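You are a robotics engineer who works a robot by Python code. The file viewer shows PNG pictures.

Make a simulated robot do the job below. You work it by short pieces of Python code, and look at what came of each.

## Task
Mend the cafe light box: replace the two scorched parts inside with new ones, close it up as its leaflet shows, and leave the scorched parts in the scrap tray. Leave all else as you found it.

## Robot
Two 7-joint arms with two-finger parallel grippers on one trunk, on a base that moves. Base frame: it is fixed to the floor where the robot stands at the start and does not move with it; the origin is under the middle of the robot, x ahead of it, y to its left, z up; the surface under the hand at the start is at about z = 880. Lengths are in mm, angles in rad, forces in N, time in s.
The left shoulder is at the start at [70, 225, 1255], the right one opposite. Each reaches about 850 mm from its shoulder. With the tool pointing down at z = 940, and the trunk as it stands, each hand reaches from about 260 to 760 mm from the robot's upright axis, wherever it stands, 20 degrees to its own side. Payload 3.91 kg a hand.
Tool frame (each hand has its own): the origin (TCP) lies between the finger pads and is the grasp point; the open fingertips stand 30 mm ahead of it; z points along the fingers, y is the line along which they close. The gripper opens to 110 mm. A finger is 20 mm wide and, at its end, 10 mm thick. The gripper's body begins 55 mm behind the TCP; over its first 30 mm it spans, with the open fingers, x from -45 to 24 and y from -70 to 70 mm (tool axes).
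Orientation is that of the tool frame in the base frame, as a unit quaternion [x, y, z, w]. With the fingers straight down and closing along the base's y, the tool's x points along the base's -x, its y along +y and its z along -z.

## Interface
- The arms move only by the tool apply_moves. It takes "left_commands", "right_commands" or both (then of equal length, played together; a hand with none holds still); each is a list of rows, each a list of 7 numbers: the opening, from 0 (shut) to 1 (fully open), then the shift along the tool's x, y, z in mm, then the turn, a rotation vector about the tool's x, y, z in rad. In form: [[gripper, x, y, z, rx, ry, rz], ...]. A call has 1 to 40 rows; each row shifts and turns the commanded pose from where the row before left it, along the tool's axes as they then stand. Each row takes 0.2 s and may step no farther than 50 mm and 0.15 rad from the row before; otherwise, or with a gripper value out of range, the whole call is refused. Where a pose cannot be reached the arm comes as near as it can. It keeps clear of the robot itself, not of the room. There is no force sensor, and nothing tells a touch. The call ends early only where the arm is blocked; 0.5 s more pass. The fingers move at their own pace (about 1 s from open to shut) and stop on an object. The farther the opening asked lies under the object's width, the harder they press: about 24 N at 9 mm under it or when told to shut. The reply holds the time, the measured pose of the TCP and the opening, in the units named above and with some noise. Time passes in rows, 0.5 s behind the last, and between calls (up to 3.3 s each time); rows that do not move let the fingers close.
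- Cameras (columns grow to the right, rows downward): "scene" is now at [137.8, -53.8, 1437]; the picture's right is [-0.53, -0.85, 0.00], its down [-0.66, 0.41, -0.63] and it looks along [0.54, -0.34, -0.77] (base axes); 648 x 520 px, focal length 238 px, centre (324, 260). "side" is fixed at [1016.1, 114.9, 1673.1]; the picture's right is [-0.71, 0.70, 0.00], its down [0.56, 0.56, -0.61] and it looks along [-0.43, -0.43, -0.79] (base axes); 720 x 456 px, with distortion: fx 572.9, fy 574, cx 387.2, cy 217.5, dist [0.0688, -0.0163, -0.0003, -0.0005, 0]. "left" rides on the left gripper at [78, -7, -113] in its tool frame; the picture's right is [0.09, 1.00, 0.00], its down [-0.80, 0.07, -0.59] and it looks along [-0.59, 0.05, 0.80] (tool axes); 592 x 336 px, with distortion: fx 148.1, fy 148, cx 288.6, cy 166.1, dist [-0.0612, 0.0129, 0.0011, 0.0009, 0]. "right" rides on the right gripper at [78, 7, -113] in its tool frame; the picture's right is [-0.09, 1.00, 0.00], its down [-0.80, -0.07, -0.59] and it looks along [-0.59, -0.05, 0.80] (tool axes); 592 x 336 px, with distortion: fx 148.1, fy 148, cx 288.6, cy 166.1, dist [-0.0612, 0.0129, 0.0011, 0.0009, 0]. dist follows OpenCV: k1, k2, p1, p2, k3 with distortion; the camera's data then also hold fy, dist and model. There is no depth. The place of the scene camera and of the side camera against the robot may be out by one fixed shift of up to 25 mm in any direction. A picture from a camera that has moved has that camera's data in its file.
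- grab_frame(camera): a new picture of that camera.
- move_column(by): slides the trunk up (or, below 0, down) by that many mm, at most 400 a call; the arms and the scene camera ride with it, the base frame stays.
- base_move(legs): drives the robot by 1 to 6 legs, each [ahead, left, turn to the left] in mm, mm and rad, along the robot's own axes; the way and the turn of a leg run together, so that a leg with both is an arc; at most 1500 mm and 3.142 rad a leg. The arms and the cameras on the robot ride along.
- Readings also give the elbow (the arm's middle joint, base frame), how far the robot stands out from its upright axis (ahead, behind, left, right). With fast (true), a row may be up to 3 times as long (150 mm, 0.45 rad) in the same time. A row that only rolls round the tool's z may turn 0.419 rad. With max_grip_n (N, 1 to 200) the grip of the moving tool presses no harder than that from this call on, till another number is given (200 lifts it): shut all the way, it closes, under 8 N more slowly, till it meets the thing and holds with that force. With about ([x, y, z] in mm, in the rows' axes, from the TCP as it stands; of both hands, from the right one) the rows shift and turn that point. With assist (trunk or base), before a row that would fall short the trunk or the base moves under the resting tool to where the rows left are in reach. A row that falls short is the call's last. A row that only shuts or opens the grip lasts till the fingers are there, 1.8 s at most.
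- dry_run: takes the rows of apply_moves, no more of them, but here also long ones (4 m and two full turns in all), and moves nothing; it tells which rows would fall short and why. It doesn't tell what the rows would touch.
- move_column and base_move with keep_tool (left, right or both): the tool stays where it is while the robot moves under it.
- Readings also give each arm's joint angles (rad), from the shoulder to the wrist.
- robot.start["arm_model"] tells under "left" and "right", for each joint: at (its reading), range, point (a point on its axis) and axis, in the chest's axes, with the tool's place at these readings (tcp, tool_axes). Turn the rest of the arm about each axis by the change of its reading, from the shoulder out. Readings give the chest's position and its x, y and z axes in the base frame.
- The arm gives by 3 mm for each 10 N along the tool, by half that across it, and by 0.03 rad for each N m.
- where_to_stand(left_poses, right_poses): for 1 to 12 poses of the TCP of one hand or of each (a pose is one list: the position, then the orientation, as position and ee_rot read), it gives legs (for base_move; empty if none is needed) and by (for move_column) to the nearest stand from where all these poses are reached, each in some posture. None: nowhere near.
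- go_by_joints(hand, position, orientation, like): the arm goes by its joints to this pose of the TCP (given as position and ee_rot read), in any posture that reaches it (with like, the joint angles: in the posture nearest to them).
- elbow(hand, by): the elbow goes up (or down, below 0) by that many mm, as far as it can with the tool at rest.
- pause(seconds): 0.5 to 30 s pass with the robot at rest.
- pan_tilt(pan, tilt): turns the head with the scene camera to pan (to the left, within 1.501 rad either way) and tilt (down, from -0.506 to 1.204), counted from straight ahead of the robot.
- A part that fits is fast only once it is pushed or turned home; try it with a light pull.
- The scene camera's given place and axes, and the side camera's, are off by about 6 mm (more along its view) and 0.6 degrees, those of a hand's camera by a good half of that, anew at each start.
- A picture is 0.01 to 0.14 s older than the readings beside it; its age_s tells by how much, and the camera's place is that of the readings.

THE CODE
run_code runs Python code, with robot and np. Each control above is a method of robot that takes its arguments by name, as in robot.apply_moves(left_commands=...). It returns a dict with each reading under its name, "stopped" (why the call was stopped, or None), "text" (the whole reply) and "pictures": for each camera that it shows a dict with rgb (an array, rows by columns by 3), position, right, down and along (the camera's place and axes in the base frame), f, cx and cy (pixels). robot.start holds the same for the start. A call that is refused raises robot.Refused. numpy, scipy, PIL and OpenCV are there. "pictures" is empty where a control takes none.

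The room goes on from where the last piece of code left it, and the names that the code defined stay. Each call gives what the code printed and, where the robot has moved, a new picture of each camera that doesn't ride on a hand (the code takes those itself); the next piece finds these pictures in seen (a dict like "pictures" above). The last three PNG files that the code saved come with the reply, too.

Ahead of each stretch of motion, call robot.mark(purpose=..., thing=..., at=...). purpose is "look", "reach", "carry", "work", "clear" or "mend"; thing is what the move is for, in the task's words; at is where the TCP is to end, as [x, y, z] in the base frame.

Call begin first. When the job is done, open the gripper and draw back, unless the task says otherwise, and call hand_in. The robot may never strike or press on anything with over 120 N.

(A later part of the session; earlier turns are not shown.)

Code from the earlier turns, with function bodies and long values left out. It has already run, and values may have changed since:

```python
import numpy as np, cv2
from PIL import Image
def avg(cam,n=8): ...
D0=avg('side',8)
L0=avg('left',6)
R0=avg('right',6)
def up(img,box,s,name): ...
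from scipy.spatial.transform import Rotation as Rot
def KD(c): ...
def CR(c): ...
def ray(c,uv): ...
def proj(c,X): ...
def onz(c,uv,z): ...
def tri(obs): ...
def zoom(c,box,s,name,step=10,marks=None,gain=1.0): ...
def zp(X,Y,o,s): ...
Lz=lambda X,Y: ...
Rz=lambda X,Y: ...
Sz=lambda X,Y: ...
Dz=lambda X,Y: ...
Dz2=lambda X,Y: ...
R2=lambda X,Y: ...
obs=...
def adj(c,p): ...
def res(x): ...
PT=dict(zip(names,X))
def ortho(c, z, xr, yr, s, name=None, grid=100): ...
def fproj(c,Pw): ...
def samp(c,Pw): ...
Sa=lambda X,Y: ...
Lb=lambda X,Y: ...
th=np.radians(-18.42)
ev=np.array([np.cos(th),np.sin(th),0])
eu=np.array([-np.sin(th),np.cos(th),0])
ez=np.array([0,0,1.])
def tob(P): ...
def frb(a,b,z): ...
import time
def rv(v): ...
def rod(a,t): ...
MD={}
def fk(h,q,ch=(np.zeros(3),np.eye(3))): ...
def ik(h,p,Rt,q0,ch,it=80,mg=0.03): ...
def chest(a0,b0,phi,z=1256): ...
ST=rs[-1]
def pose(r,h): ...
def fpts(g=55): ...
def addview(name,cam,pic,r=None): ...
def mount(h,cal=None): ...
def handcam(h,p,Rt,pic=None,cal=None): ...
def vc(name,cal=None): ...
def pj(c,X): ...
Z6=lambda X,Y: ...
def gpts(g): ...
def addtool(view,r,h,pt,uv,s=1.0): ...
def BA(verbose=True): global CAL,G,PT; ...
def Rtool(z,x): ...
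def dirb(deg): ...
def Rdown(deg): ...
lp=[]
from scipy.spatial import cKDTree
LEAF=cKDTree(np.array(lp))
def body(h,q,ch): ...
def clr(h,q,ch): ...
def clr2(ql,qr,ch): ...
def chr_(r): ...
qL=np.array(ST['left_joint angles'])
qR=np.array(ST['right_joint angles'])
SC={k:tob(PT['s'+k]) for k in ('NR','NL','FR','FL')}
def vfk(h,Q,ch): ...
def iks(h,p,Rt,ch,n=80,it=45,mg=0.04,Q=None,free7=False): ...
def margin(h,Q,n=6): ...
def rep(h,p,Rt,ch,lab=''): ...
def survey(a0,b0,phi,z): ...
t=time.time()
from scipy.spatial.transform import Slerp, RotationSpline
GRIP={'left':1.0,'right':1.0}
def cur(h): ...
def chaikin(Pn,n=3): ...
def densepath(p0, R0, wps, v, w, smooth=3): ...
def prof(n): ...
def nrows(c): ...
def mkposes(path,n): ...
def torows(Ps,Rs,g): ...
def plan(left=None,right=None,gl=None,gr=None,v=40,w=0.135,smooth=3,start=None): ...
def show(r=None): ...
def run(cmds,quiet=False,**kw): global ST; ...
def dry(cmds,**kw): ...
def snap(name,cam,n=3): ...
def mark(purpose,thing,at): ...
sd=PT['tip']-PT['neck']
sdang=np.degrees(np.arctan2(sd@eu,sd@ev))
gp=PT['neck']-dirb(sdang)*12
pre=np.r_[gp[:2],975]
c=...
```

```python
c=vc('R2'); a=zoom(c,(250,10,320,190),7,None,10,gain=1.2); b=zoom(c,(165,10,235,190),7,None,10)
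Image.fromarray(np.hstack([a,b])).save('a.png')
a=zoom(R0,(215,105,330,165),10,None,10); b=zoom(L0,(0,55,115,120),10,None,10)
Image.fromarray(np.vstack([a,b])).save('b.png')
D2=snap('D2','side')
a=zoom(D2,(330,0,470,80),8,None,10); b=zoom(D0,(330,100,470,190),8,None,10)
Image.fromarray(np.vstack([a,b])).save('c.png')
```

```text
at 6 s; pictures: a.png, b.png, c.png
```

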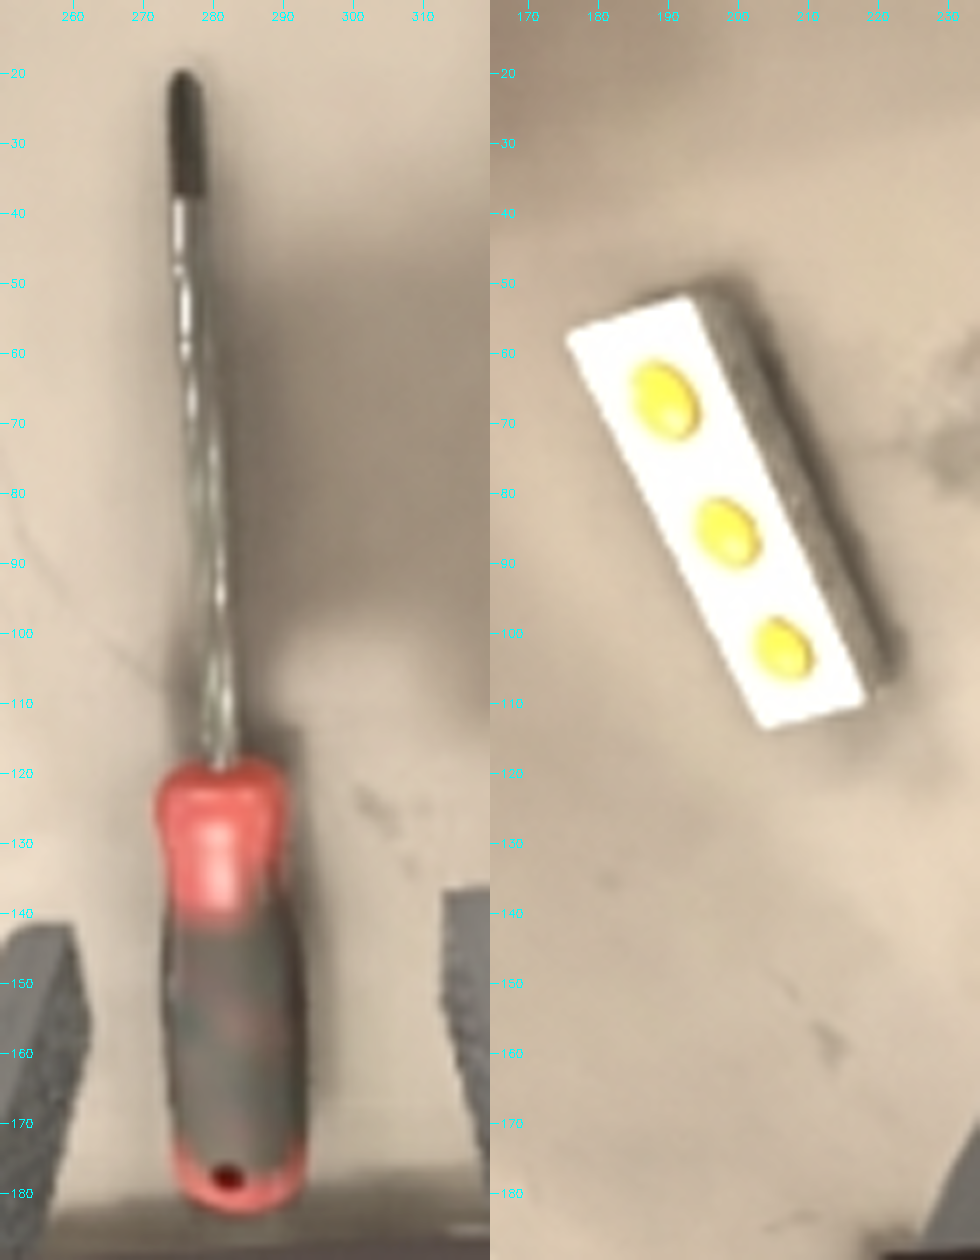

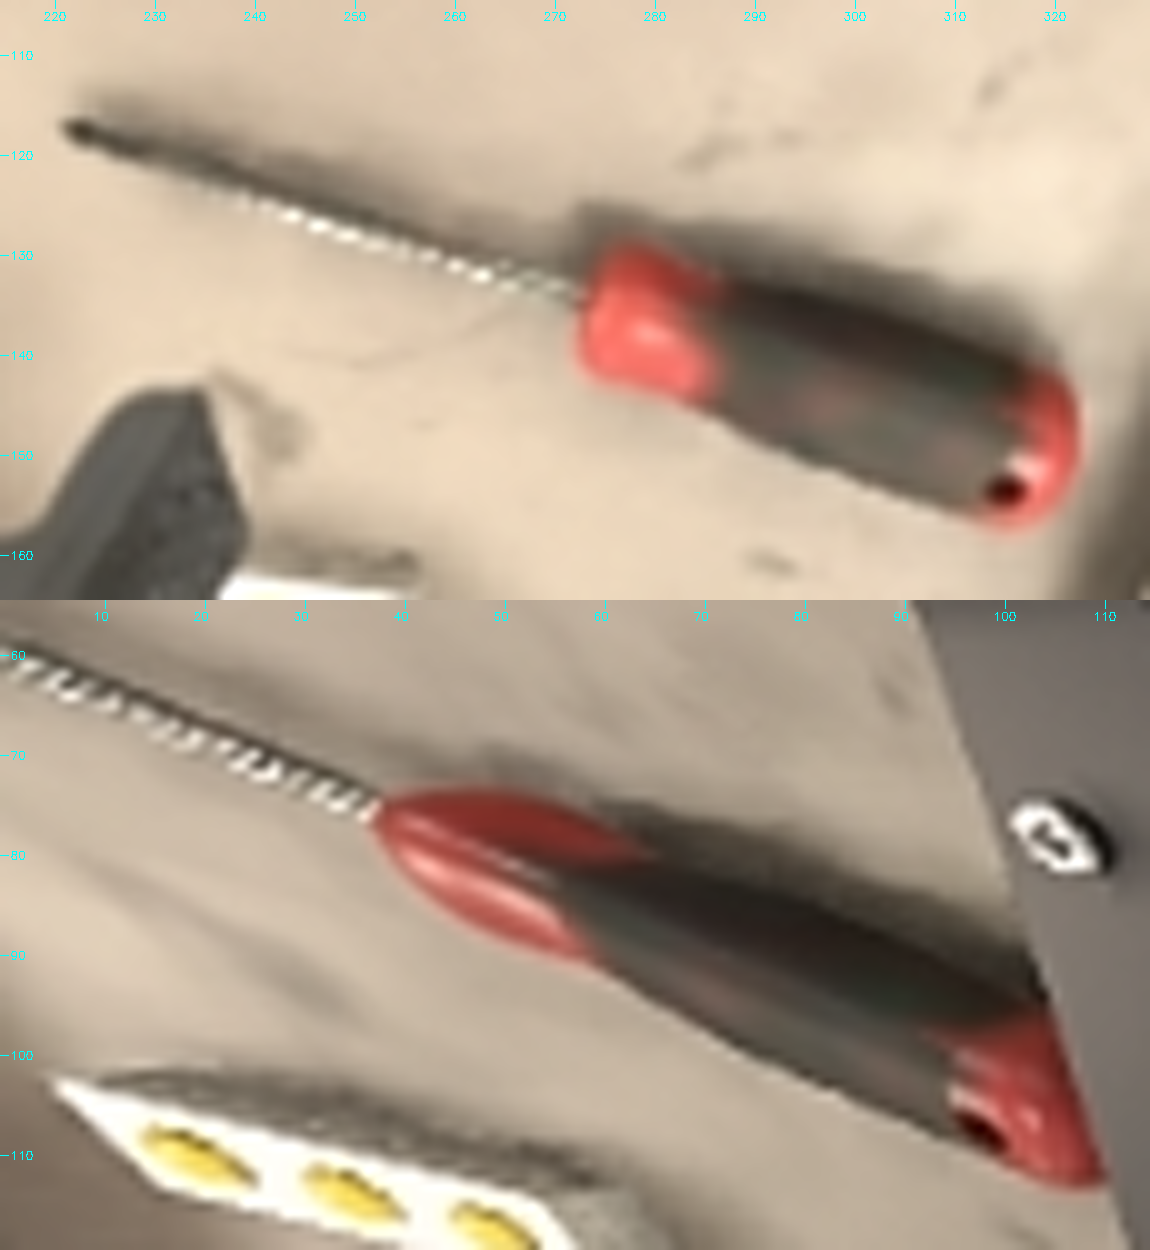

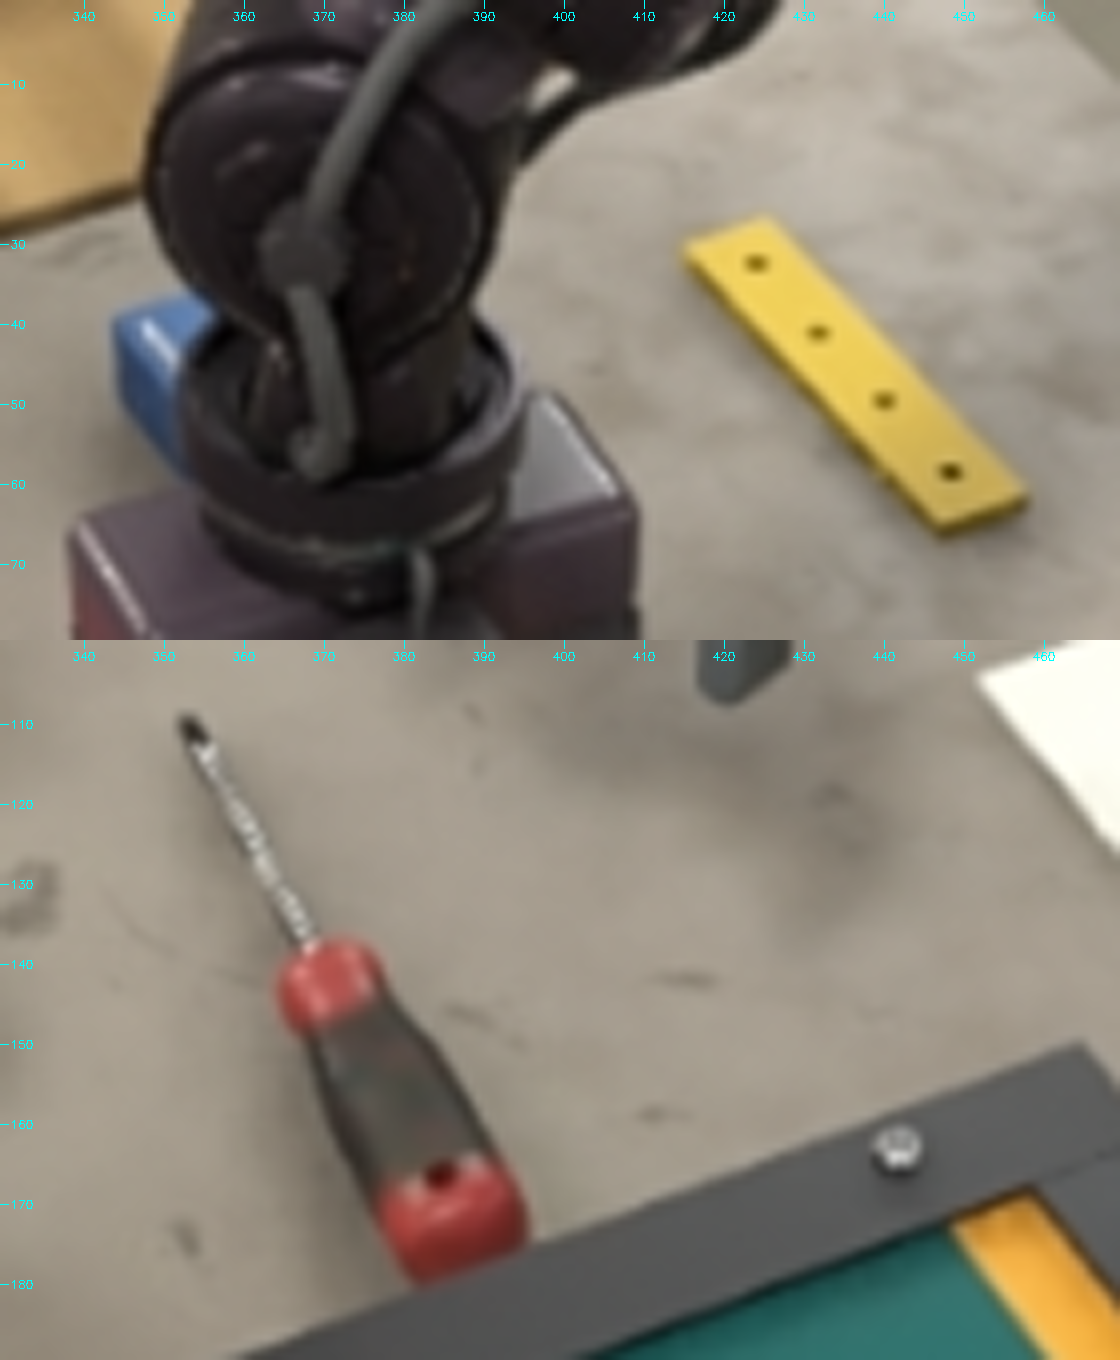

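```python
A1=lambda X,Y:zp(X,Y,(250,10),7); A2=lambda X,Y:zp(X-490,Y,(165,10),7); B1=lambda X,Y:zp(X,Y,(215,105),10); B2=lambda X,Y:zp(X,Y-600,(0,55),10); C2=lambda X,Y:zp(X,Y-640,(330,100),8)
obs['tip']={'R':B1(62,125),'R2':A1(182,69),'D':C2(183,714),'S':Sz(994,238)}
obs['neck']={'R':B1(588,298),'R2':A1(219,772)}; PT.pop('neck')
obs['hole']={'R':B1(1003,490),'R2':A1(227,1177),'L':B2(983,1134),'D':C2(440,1174)}
obs['led1']['R2']=A2(665,400); obs['led2']['R2']=A2(728,532); obs['led3']['R2']=A2(784,648)
obs['standR']={'R2':zp(1084,191,(0,0),2.5),'D':C2(975,676)}
obs['m1']={'R2':zp(851,104,(0,0),2.5),'R':zp(872,322,(20,0),4)}
obs['m2']={'R2':A2(828,1042),'D':C2(183,1240)}
BA()
c=vc('R2')
ax0=PT['tip']; ax=PT['neck']-PT['tip']; ax/=np.linalg.norm(ax); print(tob(ax0+ax)-tob(ax0))
for lab,l,r_,y in (('collar',156,289,803),('waist',168,281,875),('grip',162,304,985),('grip2',168,307,1100),('butt',174,307,1160)):
    zc=896; a=onz(c,A1(l,y),zc);b=onz(c,A1(r_,y),zc); print(lab,tob((a+b)/2).round(1),np.linalg.norm(a-b).round(1))
for l,r_,y in ((1040,370,0),): pass
for n,(u1,u2) in dict(collar=((632,240),(600,378)),grip=((880,332),(835,470)),butt=((1040,372),(1005,528))).items():
    print(n,tob(onz(vc('R'),B1(*(np.add(u1,u2)/2)),896)).round(1),tob(onz(vc('R'),B1(*(np.add(u1,u2)/2)),900)).round(1))
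print('end',tob(onz(vc('R'),B1(1080,448),898)))
```

```text
cost 114.04938019464326 G [ 21.143  25.466  46.508 -62.511   9.38   29.288  55.238]
left [ 0.3   1.08 -8.27] [ 2.7 -4.3 11.4]
right [-0.64  3.29  2.67] [-1.4  1.5 -5.4]
side [ -3.95 -11.19  -7.11] [ 2.8 -2.  -2.4]
L [ 0.06 -0.05  0.19] [-0.4 -0.3 -0.4]
R [ 0.15  0.12 -0.06] [-0.4 -0.1  0.3]
R2 [-0.19 -0.11 -0.04] [-0.3  0.2  0.3]
S [ 14.15  -5.56 -13.83] [-0.2 14.   1. ]
left [[0.0, -0.0], [-0.0, 0.1], [-0.1, -0.1], [-0.0, 0.0], [0.4, 0.0], [0.9, -0.7], [0.4, -0.4], [0.2, -0.3]]
right [[-0.1, -0.1], [0.0, -0.0], [0.1, 0.1], [-0.0, 0.0], [-0.2, -0.3], [0.0, -0.2], [-0.3, 0.9], [-0.2, 3.0]]
tool [[-0.5, -0.2], [-0.6, 0.2], [0.2, -0.7], [0.0, -0.6], [-0.5, -0.0], [-0.0, -0.5], [-0.2, -0.1], [-0.5, -0.1]]
sNR [ -92.3 -190.5  938.6] []
sNL [-92.2 191.7 938.9] []
sFR [  87.5 -190.8  937.7] []
sFL [ 87.4 191.4 938.8] []
cNR [-145.6 -202.4  934.7] []
cNL [-146.   203.4  936. ] []
cFR [ 139.9 -203.2  932.2] []
cFL [142.3 204.2 934. ] []
bandR [ -94.9 -169.   932.4] []
bandL [-95.2 172.3 932.7] [('L', [0.9, 0.2])]
tip [ -33.4 -438.   884.7] []
neck [ -23.3 -335.9  891.5] []
led1 [  69.1 -411.5  893.3] []
led2 [  67.6 -391.6  893.4] []
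led3 [  66.1 -371.9  893.1] []
standL [-220.3   54.4  882.9] []
hole [ -11.8 -250.2  909.7] []
standR [-219.4 -365.5  881.4] []
m1 [-101.1 -412.   878.8] []
m2 [  89.9 -292.2  897.4] [('D', [-29.5, -0.1])]
[0.098 0.993 0.066]
collar [ -23.2 -331.   896. ] 25.3
waist [ -21.3 -316.3  896. ] 22.4
grip [ -19.2 -291.3  896. ] 30.1
grip2 [ -15.6 -261.1  896. ] 31.9
butt [ -13.7 -243.4  896. ] 31.8
collar [ -25.4 -331.   896. ] [ -27.3 -331.1  900. ]
grip [ -17.2 -280.8  896. ] [ -19.2 -281.7  900. ]
butt [ -14.4 -245.2  896. ] [ -16.4 -246.6  900. ]
end [ -18.556 -234.809  898.   ]
at 6 s; pictures: none, as the robot has not moved
```

```python
del obs['m2']; PT.pop('m2'); BA(False)
SD_TIP=PT['tip'].copy(); SD_AX=PT['neck']-PT['tip']; SD_AX/=np.linalg.norm(SD_AX)
sdang=np.degrees(np.arctan2(-SD_AX@eu,-SD_AX@ev)); gp=SD_TIP+118*SD_AX; print(tob(gp),sdang)
tg=np.r_[gp[:2],913.5]
c=plan(right=[(tg+[0,0,30],Rdown(sdang)),(tg,Rdown(sdang))],gr=0.45,v=25)
mark('reach','screwdriver',tg); run(c); print(cur('right')[0]-tg)
c=snap('tmp','right'); zoom(c,(180,0,400,200),5,'a.png',20)
```

```text
[ -21.794 -320.827  892.416] -95.64540744711086
left box [-148.7  103.9 1076.3] z [-0.003  0.001 -1.   ] xdir -161.6 gap 109.9 q [ 1.94  0.11 -1.81  1.35 -1.46  0.4   2.79] clr 36
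right box [ -21.9 -321.7  910.8] z [ 0.002 -0.001 -1.   ] xdir -95.7 gap 49.9 q [-0.96  2.36  0.19  1.5  -0.66  0.47  1.07] clr 108
base [-639.2  -49.7] phi 18.4 chest z 1256.0 t 7.2 stopped None
[-0.402 -0.791 -2.7  ]
at 7 s; pictures: scene, side, a.png
```

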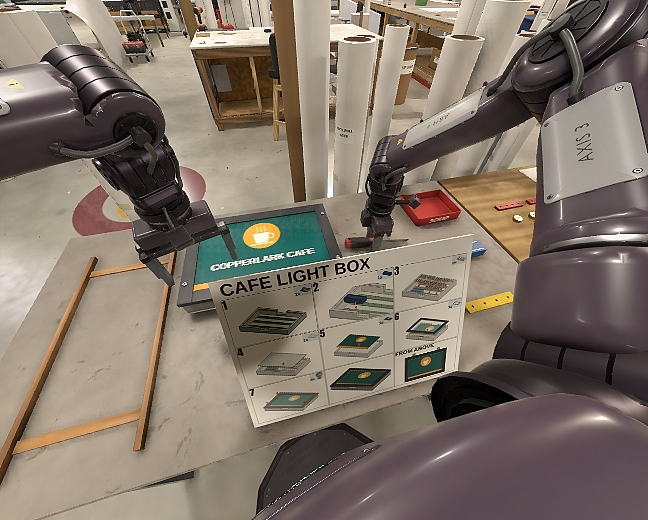

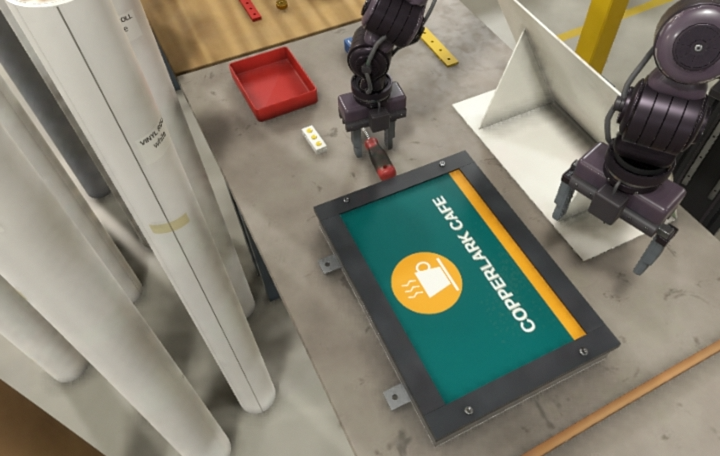

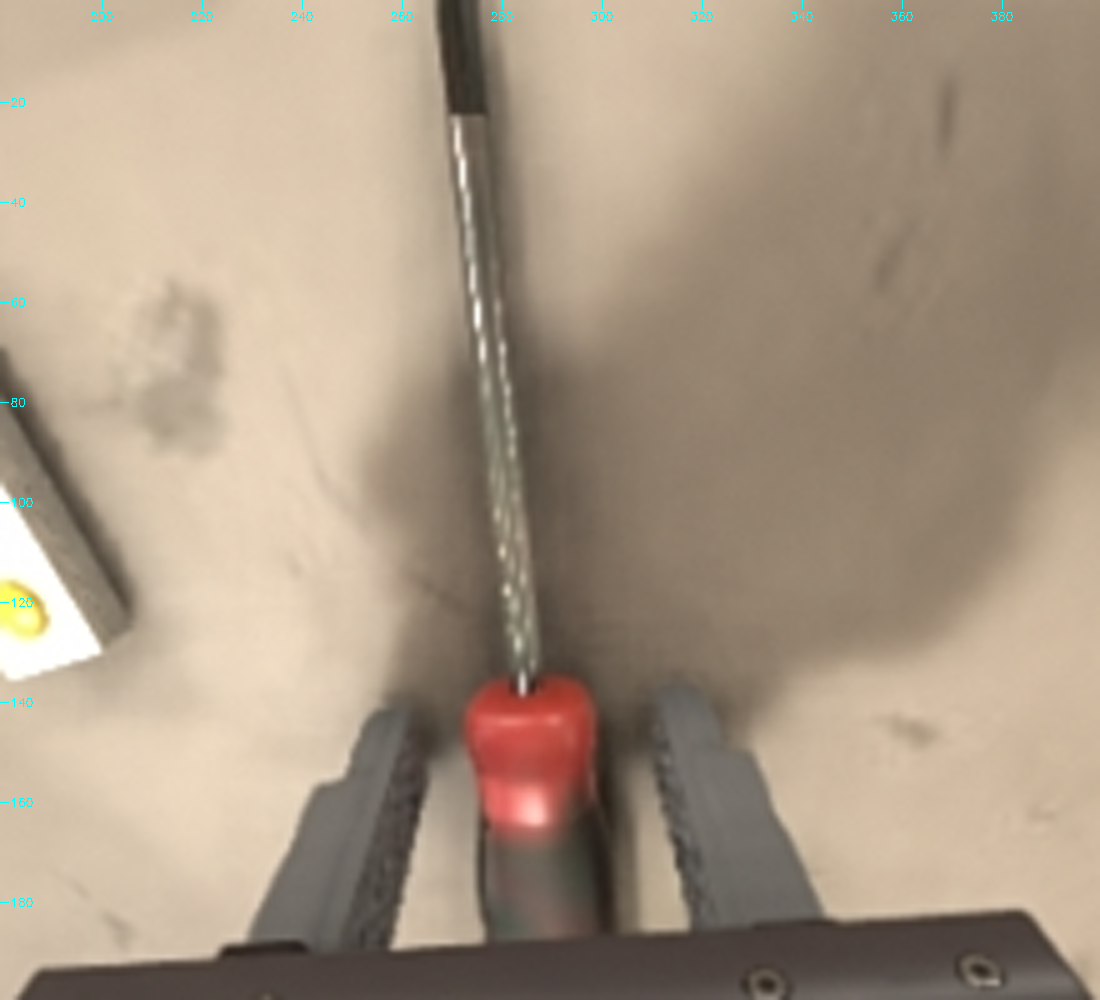

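```python
run({'right_commands':[[0.3,0,0,-2,0,0,0],[0,0,0,0,0,0,0]]})
PICK=cur('right'); 
c=snap('R3','right'); zoom(c,(180,0,400,200),5,'a.png',20,marks=pj(c,np.array([SD_TIP+SD_AX*s for s in (20,60,102,118)])))
ch=chr_(ST); qR=np.array(ST['right_joint angles']); qL=np.array(ST['left_joint angles'])
for st in [(-639,-49.5,18.4,1256),(-605,-140,-20,1340)]:
  ch=chest(st[0],st[1],np.radians(st[2]),st[3]); print(st)
  for (a,b) in ((-70,-100),(-80,-190),(-60,0)):
    for yaw in (45,70,90):
        Rr=Rtool(dirb(yaw),-ez); pr=frb(a,b,1085)-dirb(yaw)*20
        rep('right',pr,Rr,ch,f'{a},{b},{yaw}')
    rep('left',frb(a,b,1130),Rdown(0),ch,f'{a},{b}')
```

```text
left box [-148.7  103.8 1076.3] z [-0.003  0.001 -1.   ] xdir -161.6 gap 109.9 q [ 1.94  0.11 -1.81  1.35 -1.46  0.4   2.79] clr 36
right box [ -22.  -322.6  915. ] z [-0.002  0.001 -1.   ] xdir -95.7 gap 26.6 q [-0.95  2.36  0.18  1.5  -0.67  0.48  1.06] clr 109
base [-639.2  -49.7] phi 18.4 chest z 1256.0 t 8.1 stopped None
(-639, -49.5, 18.4, 1256)
   -70,-100,45 right 43 
   -70,-100,70 right 40 
   -70,-100,90 right 31 A [ 1.79  1.26 -2.48  1.64  0.73  0.9   1.61] m0.08 clr11 ez1265
   -70,-100 left 0 
   -80,-190,45 right 43 
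   -80,-190,70 right 43 A [-0.38  0.84  0.53  1.85 -0.86  0.66  0.74] m0.61 clr22 ez1072 | B [-0.64  1.96 -0.4   1.81  1.16  0.55  1.68] m0.31 clr27 ez1331
   -80,-190,90 right 39 A [-0.11  1.27  0.    1.59 -0.63  1.15  0.79] m0.83 clr41 ez1168
   -80,-190 left 0 
   -60,0,45 right 39 
   -60,0,70 right 43 B [-1.1   2.43  0.1   1.84  1.17 -0.01  1.68] m0.05 clr27 ez1344
   -60,0,90 right 30 A [ 1.73  1.   -2.43  1.61  0.78  0.66  1.65] m0.13 clr24 ez1270
   -60,0 left 0 
(-605, -140, -20, 1340)
   -70,-100,45 right 34 
   -70,-100,70 right 31 
   -70,-100,90 right 26 
   -70,-100 left 28 A [ 2.17  0.69 -2.22  1.79 -1.24  0.39 -0.21] m0.23 clr149 ez1467 | B [-0.86  2.53  0.75  1.81 -1.09  0.47 -0.15] m0.04 clr149 ez1495
   -80,-190,45 right 33 
   -80,-190,70 right 31 A [ 0.64  0.31 -0.79  1.32 -0.85  0.48  0.45] m0.61 clr40 ez1118
   -80,-190,90 right 24 A [ 1.1   0.24 -1.41  0.94 -0.7   1.11  0.58] m0.64 clr53 ez1212
   -80,-190 left 16 A [ 2.16  0.4  -2.24  1.67 -1.11  0.5  -0.02] m0.33 clr140 ez1487
   -60,0,45 right 34 
   -60,0,70 right 30 
   -60,0,90 right 28 
   -60,0 left 36 A [ 2.33  0.92 -2.41  1.85 -1.27  0.36 -0.43] m0.15 clr158 ez1462 | B [-0.69  2.32  0.53  1.87 -1.11  0.44 -0.37] m0.25 clr158 ez1493
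at 8 s; pictures: scene, side, a.png
```

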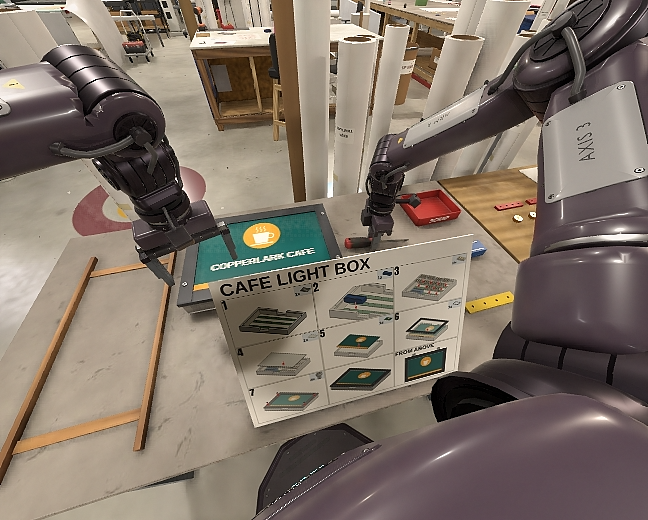

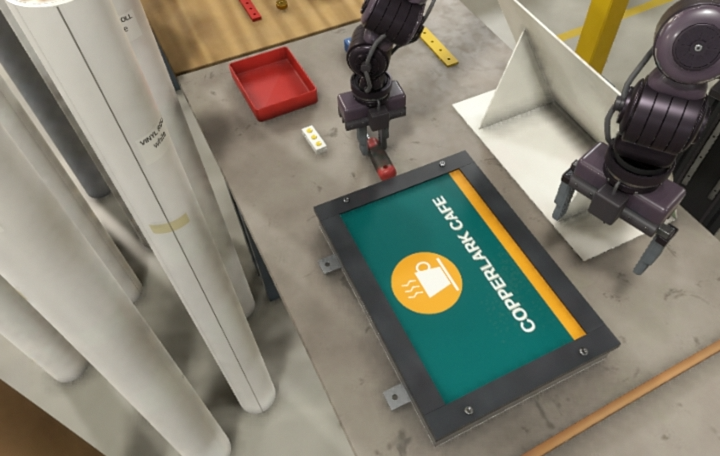

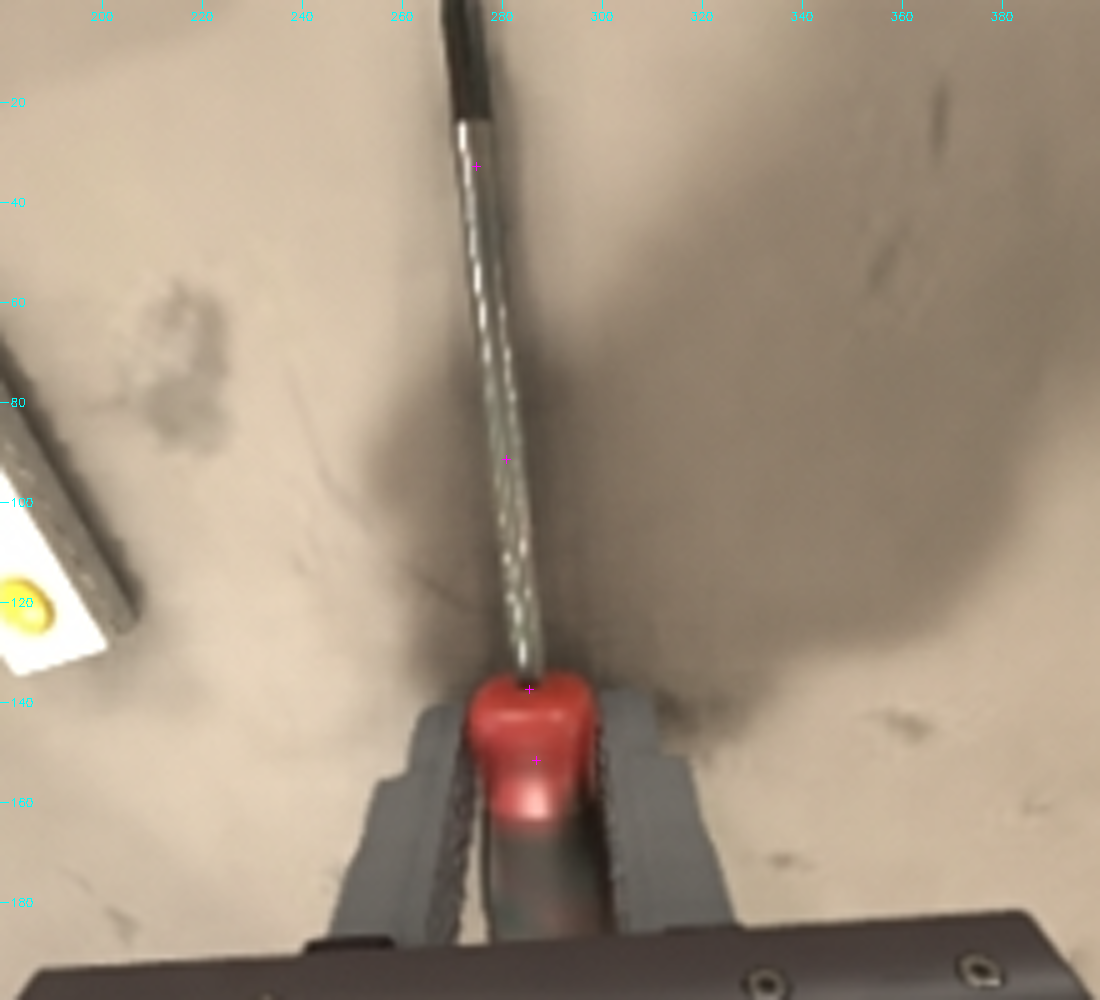

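```python
ST=robot.pause(seconds=0.5); show(); PICK=cur('right')
pR,RR=PICK
sdR_tip=RR.T@(SD_TIP-pR); sdR_ax=RR.T@SD_AX; print(sdR_tip,sdR_ax)
sdR_tip[1]=0; sdR_ax[1]=0; sdR_ax/=np.linalg.norm(sdR_ax)
def handover(a,b,z,yaw,tilt,s_left=164,cam=-1):
    d=dirb(yaw); t=np.radians(tilt)
    zr=d*np.sin(t)-ez*np.cos(t); xr=-d*np.cos(t)-ez*np.sin(t); Rr=Rtool(zr,xr)
    pr=frb(a,b,z); tip=pr+Rr@sdR_tip; ax=Rr@sdR_ax
    Rl=Rtool(-ax,cam*dirb(yaw-90)); pl=tip+ax*s_left
    return (pr,Rr),(pl,Rl)
ch=chr_(ST)
def track(h,q,poses,ch):
    out=[]
    for p,Rt in poses:
        q,e,er=ik(h,p,Rt,q,ch); out.append((q,e))
    return out
for a,b,z,yaw,tilt in [(-90,-110,1120,100,45),(-90,-60,1130,100,45),(-110,-60,1150,105,45),(-60,-120,1120,95,50),(-90,-100,1150,100,60)]:
    (pr,Rr),(pl,Rl)=handover(a,b,z,yaw,tilt); print(a,b,z,yaw,tilt)
    rep('right',pr,Rr,ch); rep('left',pl,Rl,ch)
    dry(plan(right=[(pR+[0,0,130],RR),(pr,Rr)])); dry(plan(left=[(pl-Rl[:,2]*100,Rl),(pl,Rl)]))
```

```text
left box [-148.7  103.9 1076.2] z [-0.003  0.001 -1.   ] xdir -161.6 gap 109.9 q [ 1.94  0.11 -1.81  1.35 -1.46  0.4   2.79] clr 36
right box [ -22.  -322.6  915. ] z [-0.002  0.001 -1.   ] xdir -95.7 gap 26.6 q [-0.95  2.36  0.18  1.5  -0.67  0.48  1.06] clr 109
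base [-639.2  -49.7] phi 18.4 chest z 1256.0 t 8.6 stopped None
[116.041  -0.076  30.183] [-0.998  0.    -0.064]
-90 -110 1120 100 45
    right 39 A [ 2.11  1.22 -2.05  1.78 -0.93  0.74  0.97] m0.52 clr107 ez1311 | B [-0.62  2.06  0.51  1.82 -0.56  0.84  1.15] m0.51 clr107 ez1367
    left 31 A [ 1.84  0.1  -1.7   1.28 -0.82  0.57  2.91] m0.50 clr79 ez1334
12 rows: every row is in reach
10 rows: every row is in reach
-90 -60 1130 100 45
    right 34 A [ 2.03  1.11 -1.95  1.78 -0.88  0.69  1.09] m0.59 clr110 ez1316 | B [-0.7   2.16  0.61  1.82 -0.45  0.79  1.3 ] m0.40 clr110 ez1381
    left 31 A [ 1.87  0.21 -1.72  1.33 -0.83  0.63  2.87] m0.61 clr87 ez1342
12 rows: every row is in reach
10 rows: every row is in reach
-110 -60 1150 105 45
    right 33 A [ 2.11  1.11 -1.98  1.8  -0.91  0.77  1.06] m0.55 clr104 ez1327 | B [-0.65  2.16  0.62  1.85 -0.5   0.86  1.26] m0.41 clr104 ez1387
    left 30 A [ 1.84  0.29 -1.58  1.48 -0.93  0.49  2.96] m0.53 clr92 ez1335
13 rows: every row is in reach
10 rows: every row is in reach
-60 -120 1120 95 50
    right 34 A [ 1.97  1.25 -1.92  1.7  -0.89  0.75  0.98] m0.58 clr101 ez1293 | B [-0.65  2.03  0.47  1.75 -0.42  0.85  1.22] m0.51 clr131 ez1359
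    left 33 A [ 1.92 -0.14 -1.84  0.92 -0.86  0.82  2.79] m0.26 clr115 ez1351
12 rows: every row is in reach
10 rows: every row is in reach
-90 -100 1150 100 60
    right 34 A [ 1.85  1.32 -1.77  1.77 -0.79  0.86  1.02] m0.67 clr92 ez1278 | B [-0.57  1.99  0.4   1.82 -0.21  0.94  1.32] m0.58 clr113 ez1354
    left 22 A [ 2.06 -0.12 -1.8   1.04 -1.06  0.76  2.86] m0.28 clr132 ez1391
14 rows: every row is in reach
10 rows: every row is in reach
at 9 s; pictures: scene, side
```

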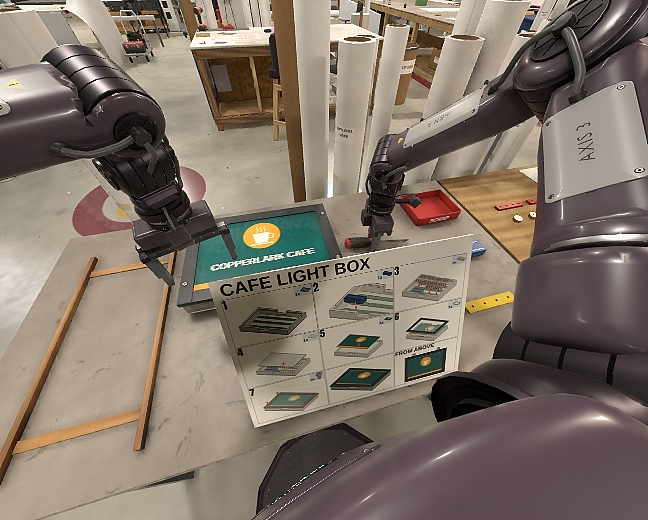

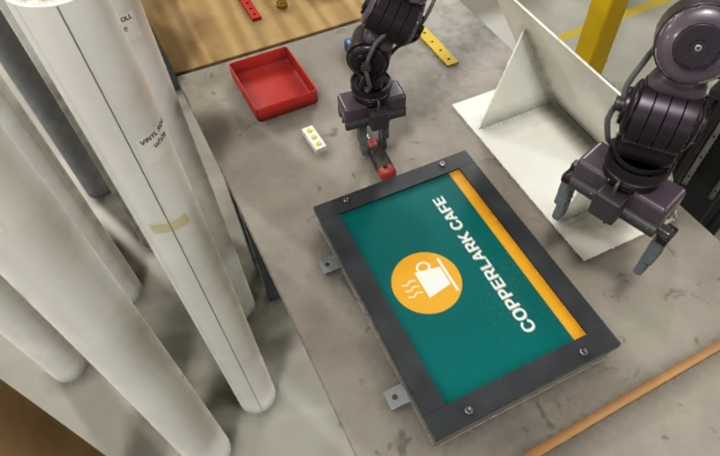

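```python
CMD={h:cur(h) for h in('left','right')}
def prof(n):
    v=np.ones(n); ramp=[.2,.5,.8] if n>=8 else [.3,.7] if n>=5 else [.5] if n>=3 else []
    for i,r in enumerate(ramp): v[i]=r; v[-1-i]=r
    return np.r_[0,np.cumsum(v)]
def plan(left=None,right=None,gl=None,gr=None,v=42,w=0.14,smooth=3,start=None):
    W={h:x for h,x in (('left',left),('right',right)) if x is not None}
    paths={h:densepath(*((start or {}).get(h) or CMD[h]),W[h],v,w,smooth) for h in W}
    n=max(nrows(p[2][-1]) for p in paths.values()); out={}
    for h in W:
        g={'left':gl,'right':gr}[h]; out[h+'_commands']=torows(*mkposes(paths[h],n),GRIP[h] if g is None else g)
    return out
def applyrows(p,Rt,rows):
    out=[]
    for r in rows: p=p+Rt@np.array(r[1:4]); Rt=Rt@rv(r[4:7]); out.append((p,Rt))
    return out
def run(cmds,quiet=False,settle=0,**kw):
    global ST
    cmds={k:list(v)+[[v[-1][0],0,0,0,0,0,0]]*settle for k,v in cmds.items()}
    n=len(next(iter(cmds.values())))
    for i in range(0,n,40):
        r=robot.apply_moves(**{k:v[i:i+40] for k,v in cmds.items()},**kw); ST=r
        for k,v in cmds.items():
            h=k.split('_')[0]; GRIP[h]=v[min(i+39,n-1)][0]; CMD[h]=applyrows(*CMD[h],v[i:i+40])[-1]
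        if r['stopped']:
            print('STOPPED',r['text'])
            for k in cmds: CMD[k.split('_')[0]]=cur(k.split('_')[0])
            break
    if not quiet: show(); errs()
    return r
def errs():
    B=np.stack([ev,eu,ez])
    print('meas-cmd',{h:((B@(cur(h)[0]-CMD[h][0])).round(1).tolist(),(B@Rot.from_matrix(cur(h)[1]@CMD[h][1].T).as_rotvec()*1000).round(0).tolist()) for h in CMD})
def sim(cmds,ch=None):
    ch=ch or chr_(ST); q={h:np.array(ST[h+'_joint angles']) for h in CMD}; n=len(next(iter(cmds.values())))
    Ps={h:applyrows(*CMD[h],cmds[h+'_commands']) if h+'_commands' in cmds else [CMD[h]]*n for h in CMD}; m={'left':999,'right':999,'both':999,'err':0}
    for i in range(n):
        for h in q: q[h],e,_=ik(h,*Ps[h][i],q[h],ch,it=20,mg=0.0); m[h]=min(m[h],clr(h,q[h],ch)); m['err']=max(m['err'],e)
        m['both']=min(m['both'],clr2(q['left'],q['right'],ch))
    print('sim clearance',{k:round(v) for k,v in m.items()},q['left'].round(2),q['right'].round(2))
HO=handover(-80,-70,1130,95,45); (pr,Rr),(pl,Rl)=HO
c=plan(right=[(pR+[0,0,140],RR),(pr,Rr)],left=[(pl-Rl[:,2]*95,Rl)],gl=0.5)
sim(c)
if dry(c):
    mark('carry','screwdriver',pr); run(c,settle=2)
    cl=snap('L4','left'); cr=snap('R4','right'); cd=snap('D4','side')
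    p,Rt=cur('right'); M=np.array([p+Rt@(sdR_tip+sdR_ax*s) for s in (0,50,102,150,204)])
    zoom(cl,(170,60,420,220),5,'a.png',20,marks=pj(cl,M)); zoom(cr,(170,0,420,220),4,'b.png',20,marks=pj(cr,M)); zoom(cd,(400,0,720,280),4,'c.png',20,marks=pj(cd,M))
```

```text
sim clearance {'left': 39, 'right': 112, 'both': 137, 'err': 0} [ 1.91  0.18 -1.56  1.05 -1.24  0.79  2.48] [-0.68  2.12  0.6   1.83 -0.47  0.74  1.34]
13 rows: every row is in reach
left box [ -91.1   40.6 1221.9] z [ 0.055 -0.656 -0.753] xdir -175.1 gap 55.0 q [ 1.96  0.22 -1.62  1.13 -1.14  0.83  2.57] clr 166
right box [ -80.6  -69.7 1132.7] z [-0.061  0.705 -0.707] xdir -84.9 gap 26.6 q [-0.71  2.08  0.69  1.84 -0.56  0.72  1.31] clr 112
base [-639.2  -49.7] phi 18.4 chest z 1255.6 t 12.6 stopped None
meas-cmd {'left': ([-1.5, 0.7, 0.7], [3.0, 2.0, -2.0]), 'right': ([-0.6, 0.3, 2.7], [1.0, -1.0, 1.0])}
at 13 s; pictures: scene, side, a.png, b.png, c.png
```

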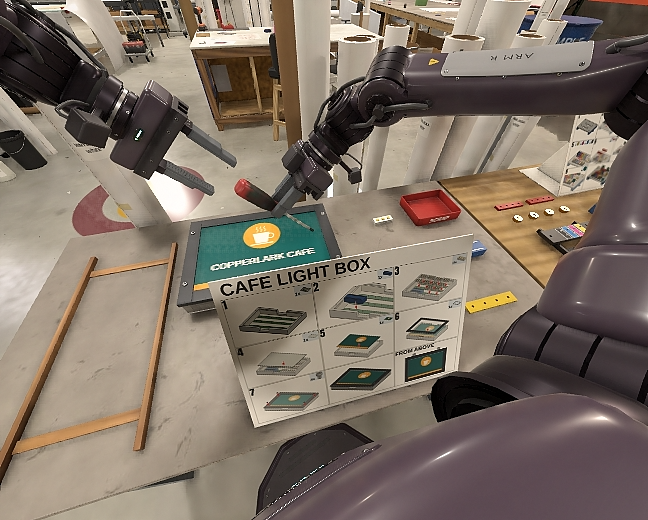

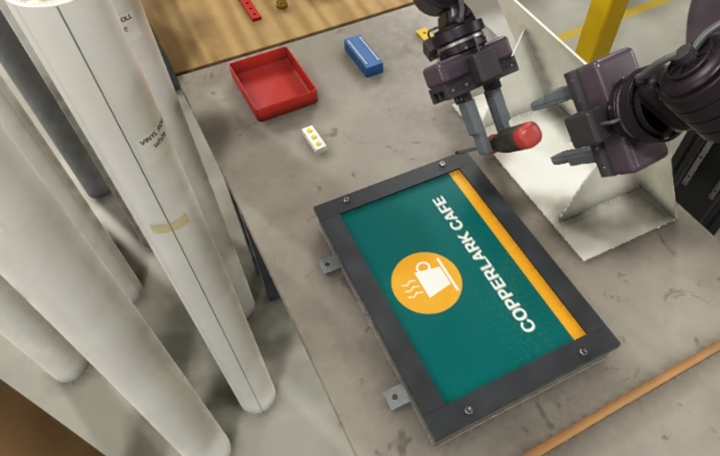

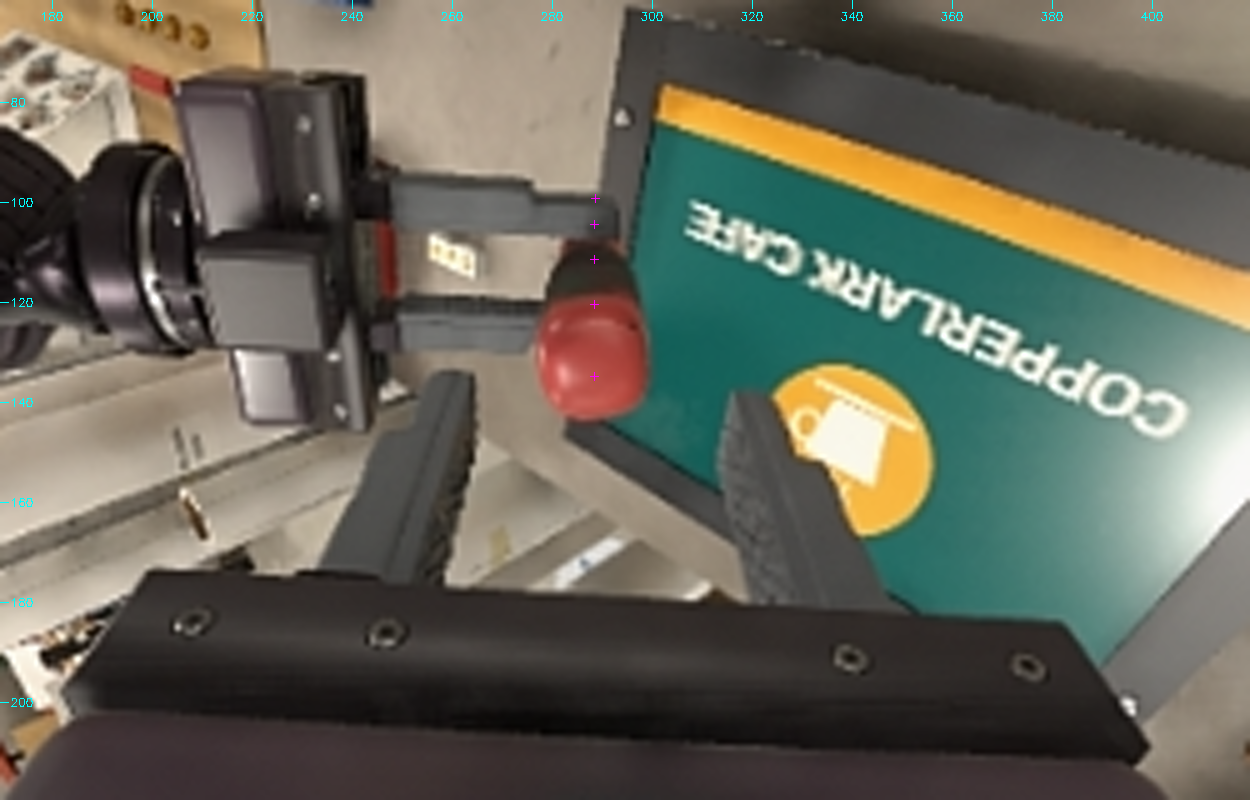

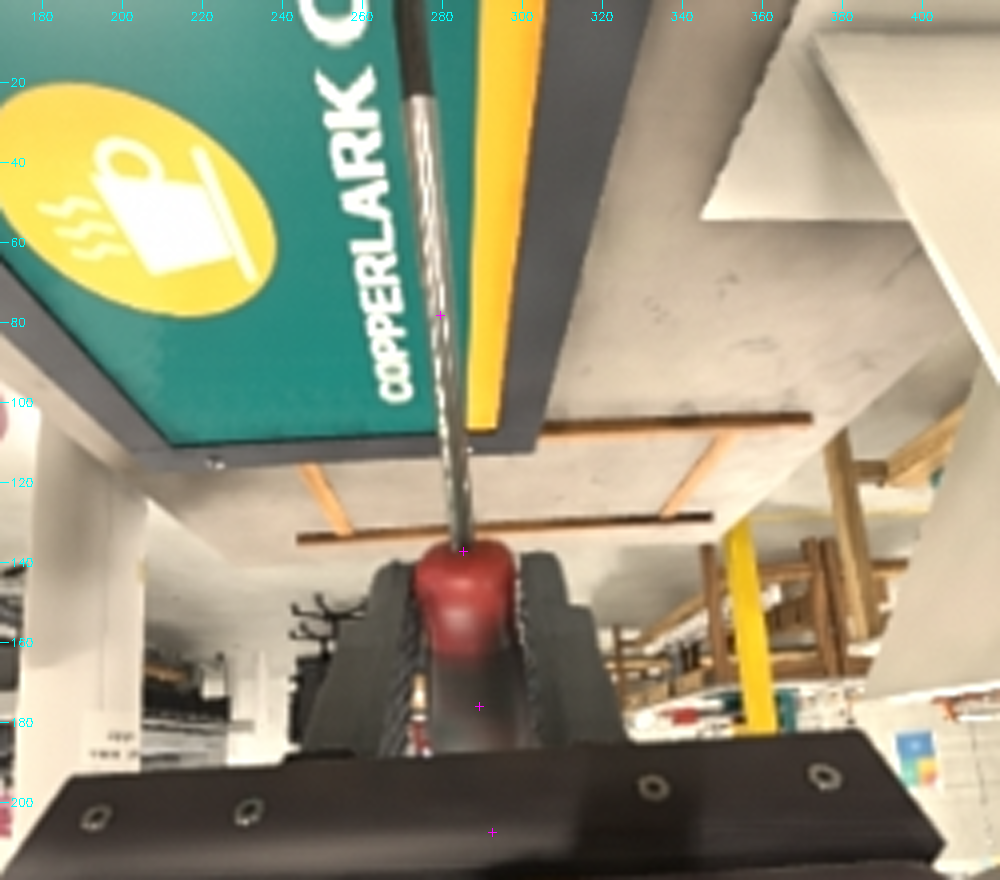

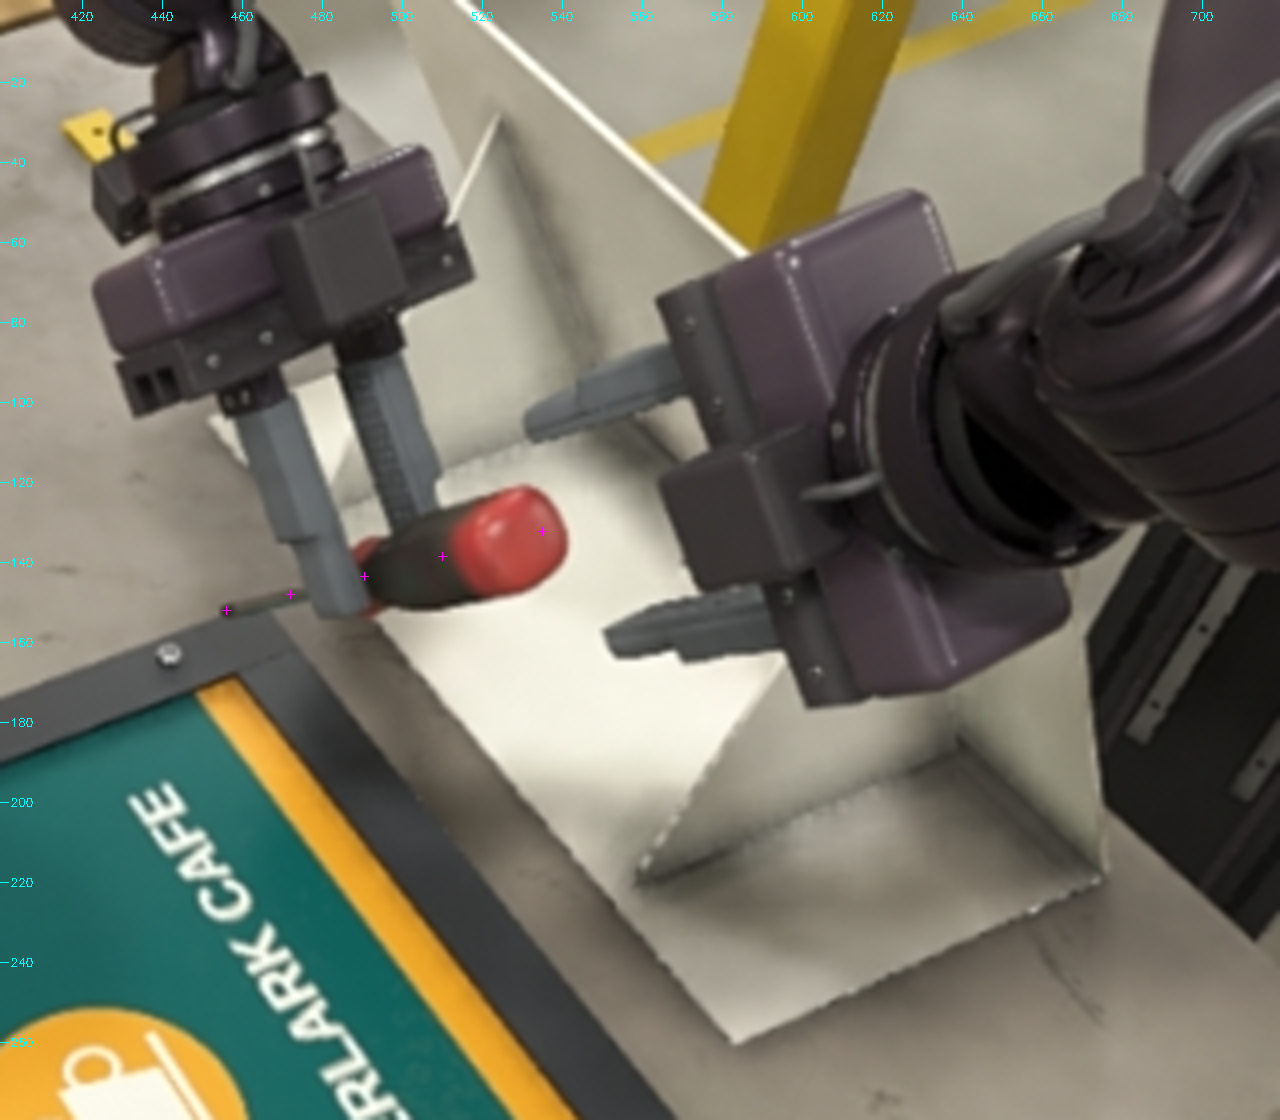

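```python
def comp(h,p,Rt):
    # command that should give the measured pose (p,Rt), from the present offset
    pm,Rm=cur(h); pc,Rc=CMD[h]; return p-(pm-pc),(Rc@Rm.T)@Rt
p,Rt=cur('right'); tip=p+Rt@sdR_tip; ax=Rt@sdR_ax
Rl2=Rtool(-ax,Rt[:,1]*np.sign(Rt[:,1]@Rl[:,0])); pl2=tip+ax*164
tg=comp('left',pl2,Rl2)
c=plan(left=[tg],v=28)
mark('reach','screwdriver',pl2); run(c,settle=2)
p,Rt=cur('right'); tip=p+Rt@sdR_tip; ax=Rt@sdR_ax; pL,RL=cur('left'); print('tip in left',RL.T@(tip-pL),RL.T@ax)
cl=snap('L5','left'); cr=snap('R5','right'); cd=snap('D5','side')
M=np.array([tip+ax*s for s in (0,50,102,150,204)])
zoom(cl,(200,60,380,220),6,'a.png',20,marks=pj(cl,M)); zoom(cd,(430,60,630,200),6,'c.png',20,marks=pj(cd,M))
```

```text
left box [ -85.3  -22.1 1151.9] z [ 0.065 -0.656 -0.752] xdir -174.6 gap 55.0 q [ 1.8   0.13 -1.58  1.17 -1.04  0.64  2.64] clr 98
right box [ -80.8  -69.4 1132.8] z [-0.061  0.705 -0.707] xdir -84.9 gap 26.6 q [-0.71  2.08  0.69  1.84 -0.56  0.72  1.31] clr 111
base [-639.2  -49.7] phi 18.4 chest z 1255.6 t 14.3 stopped None
meas-cmd {'left': ([-1.9, 1.1, 0.1], [4.0, -1.0, 4.0]), 'right': ([-0.8, 0.6, 2.8], [1.0, -1.0, 1.0])}
tip in left [  0.738  -0.621 163.443] [-0.006  0.001 -1.   ]
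at 14 s; pictures: scene, side, a.png, c.png
```

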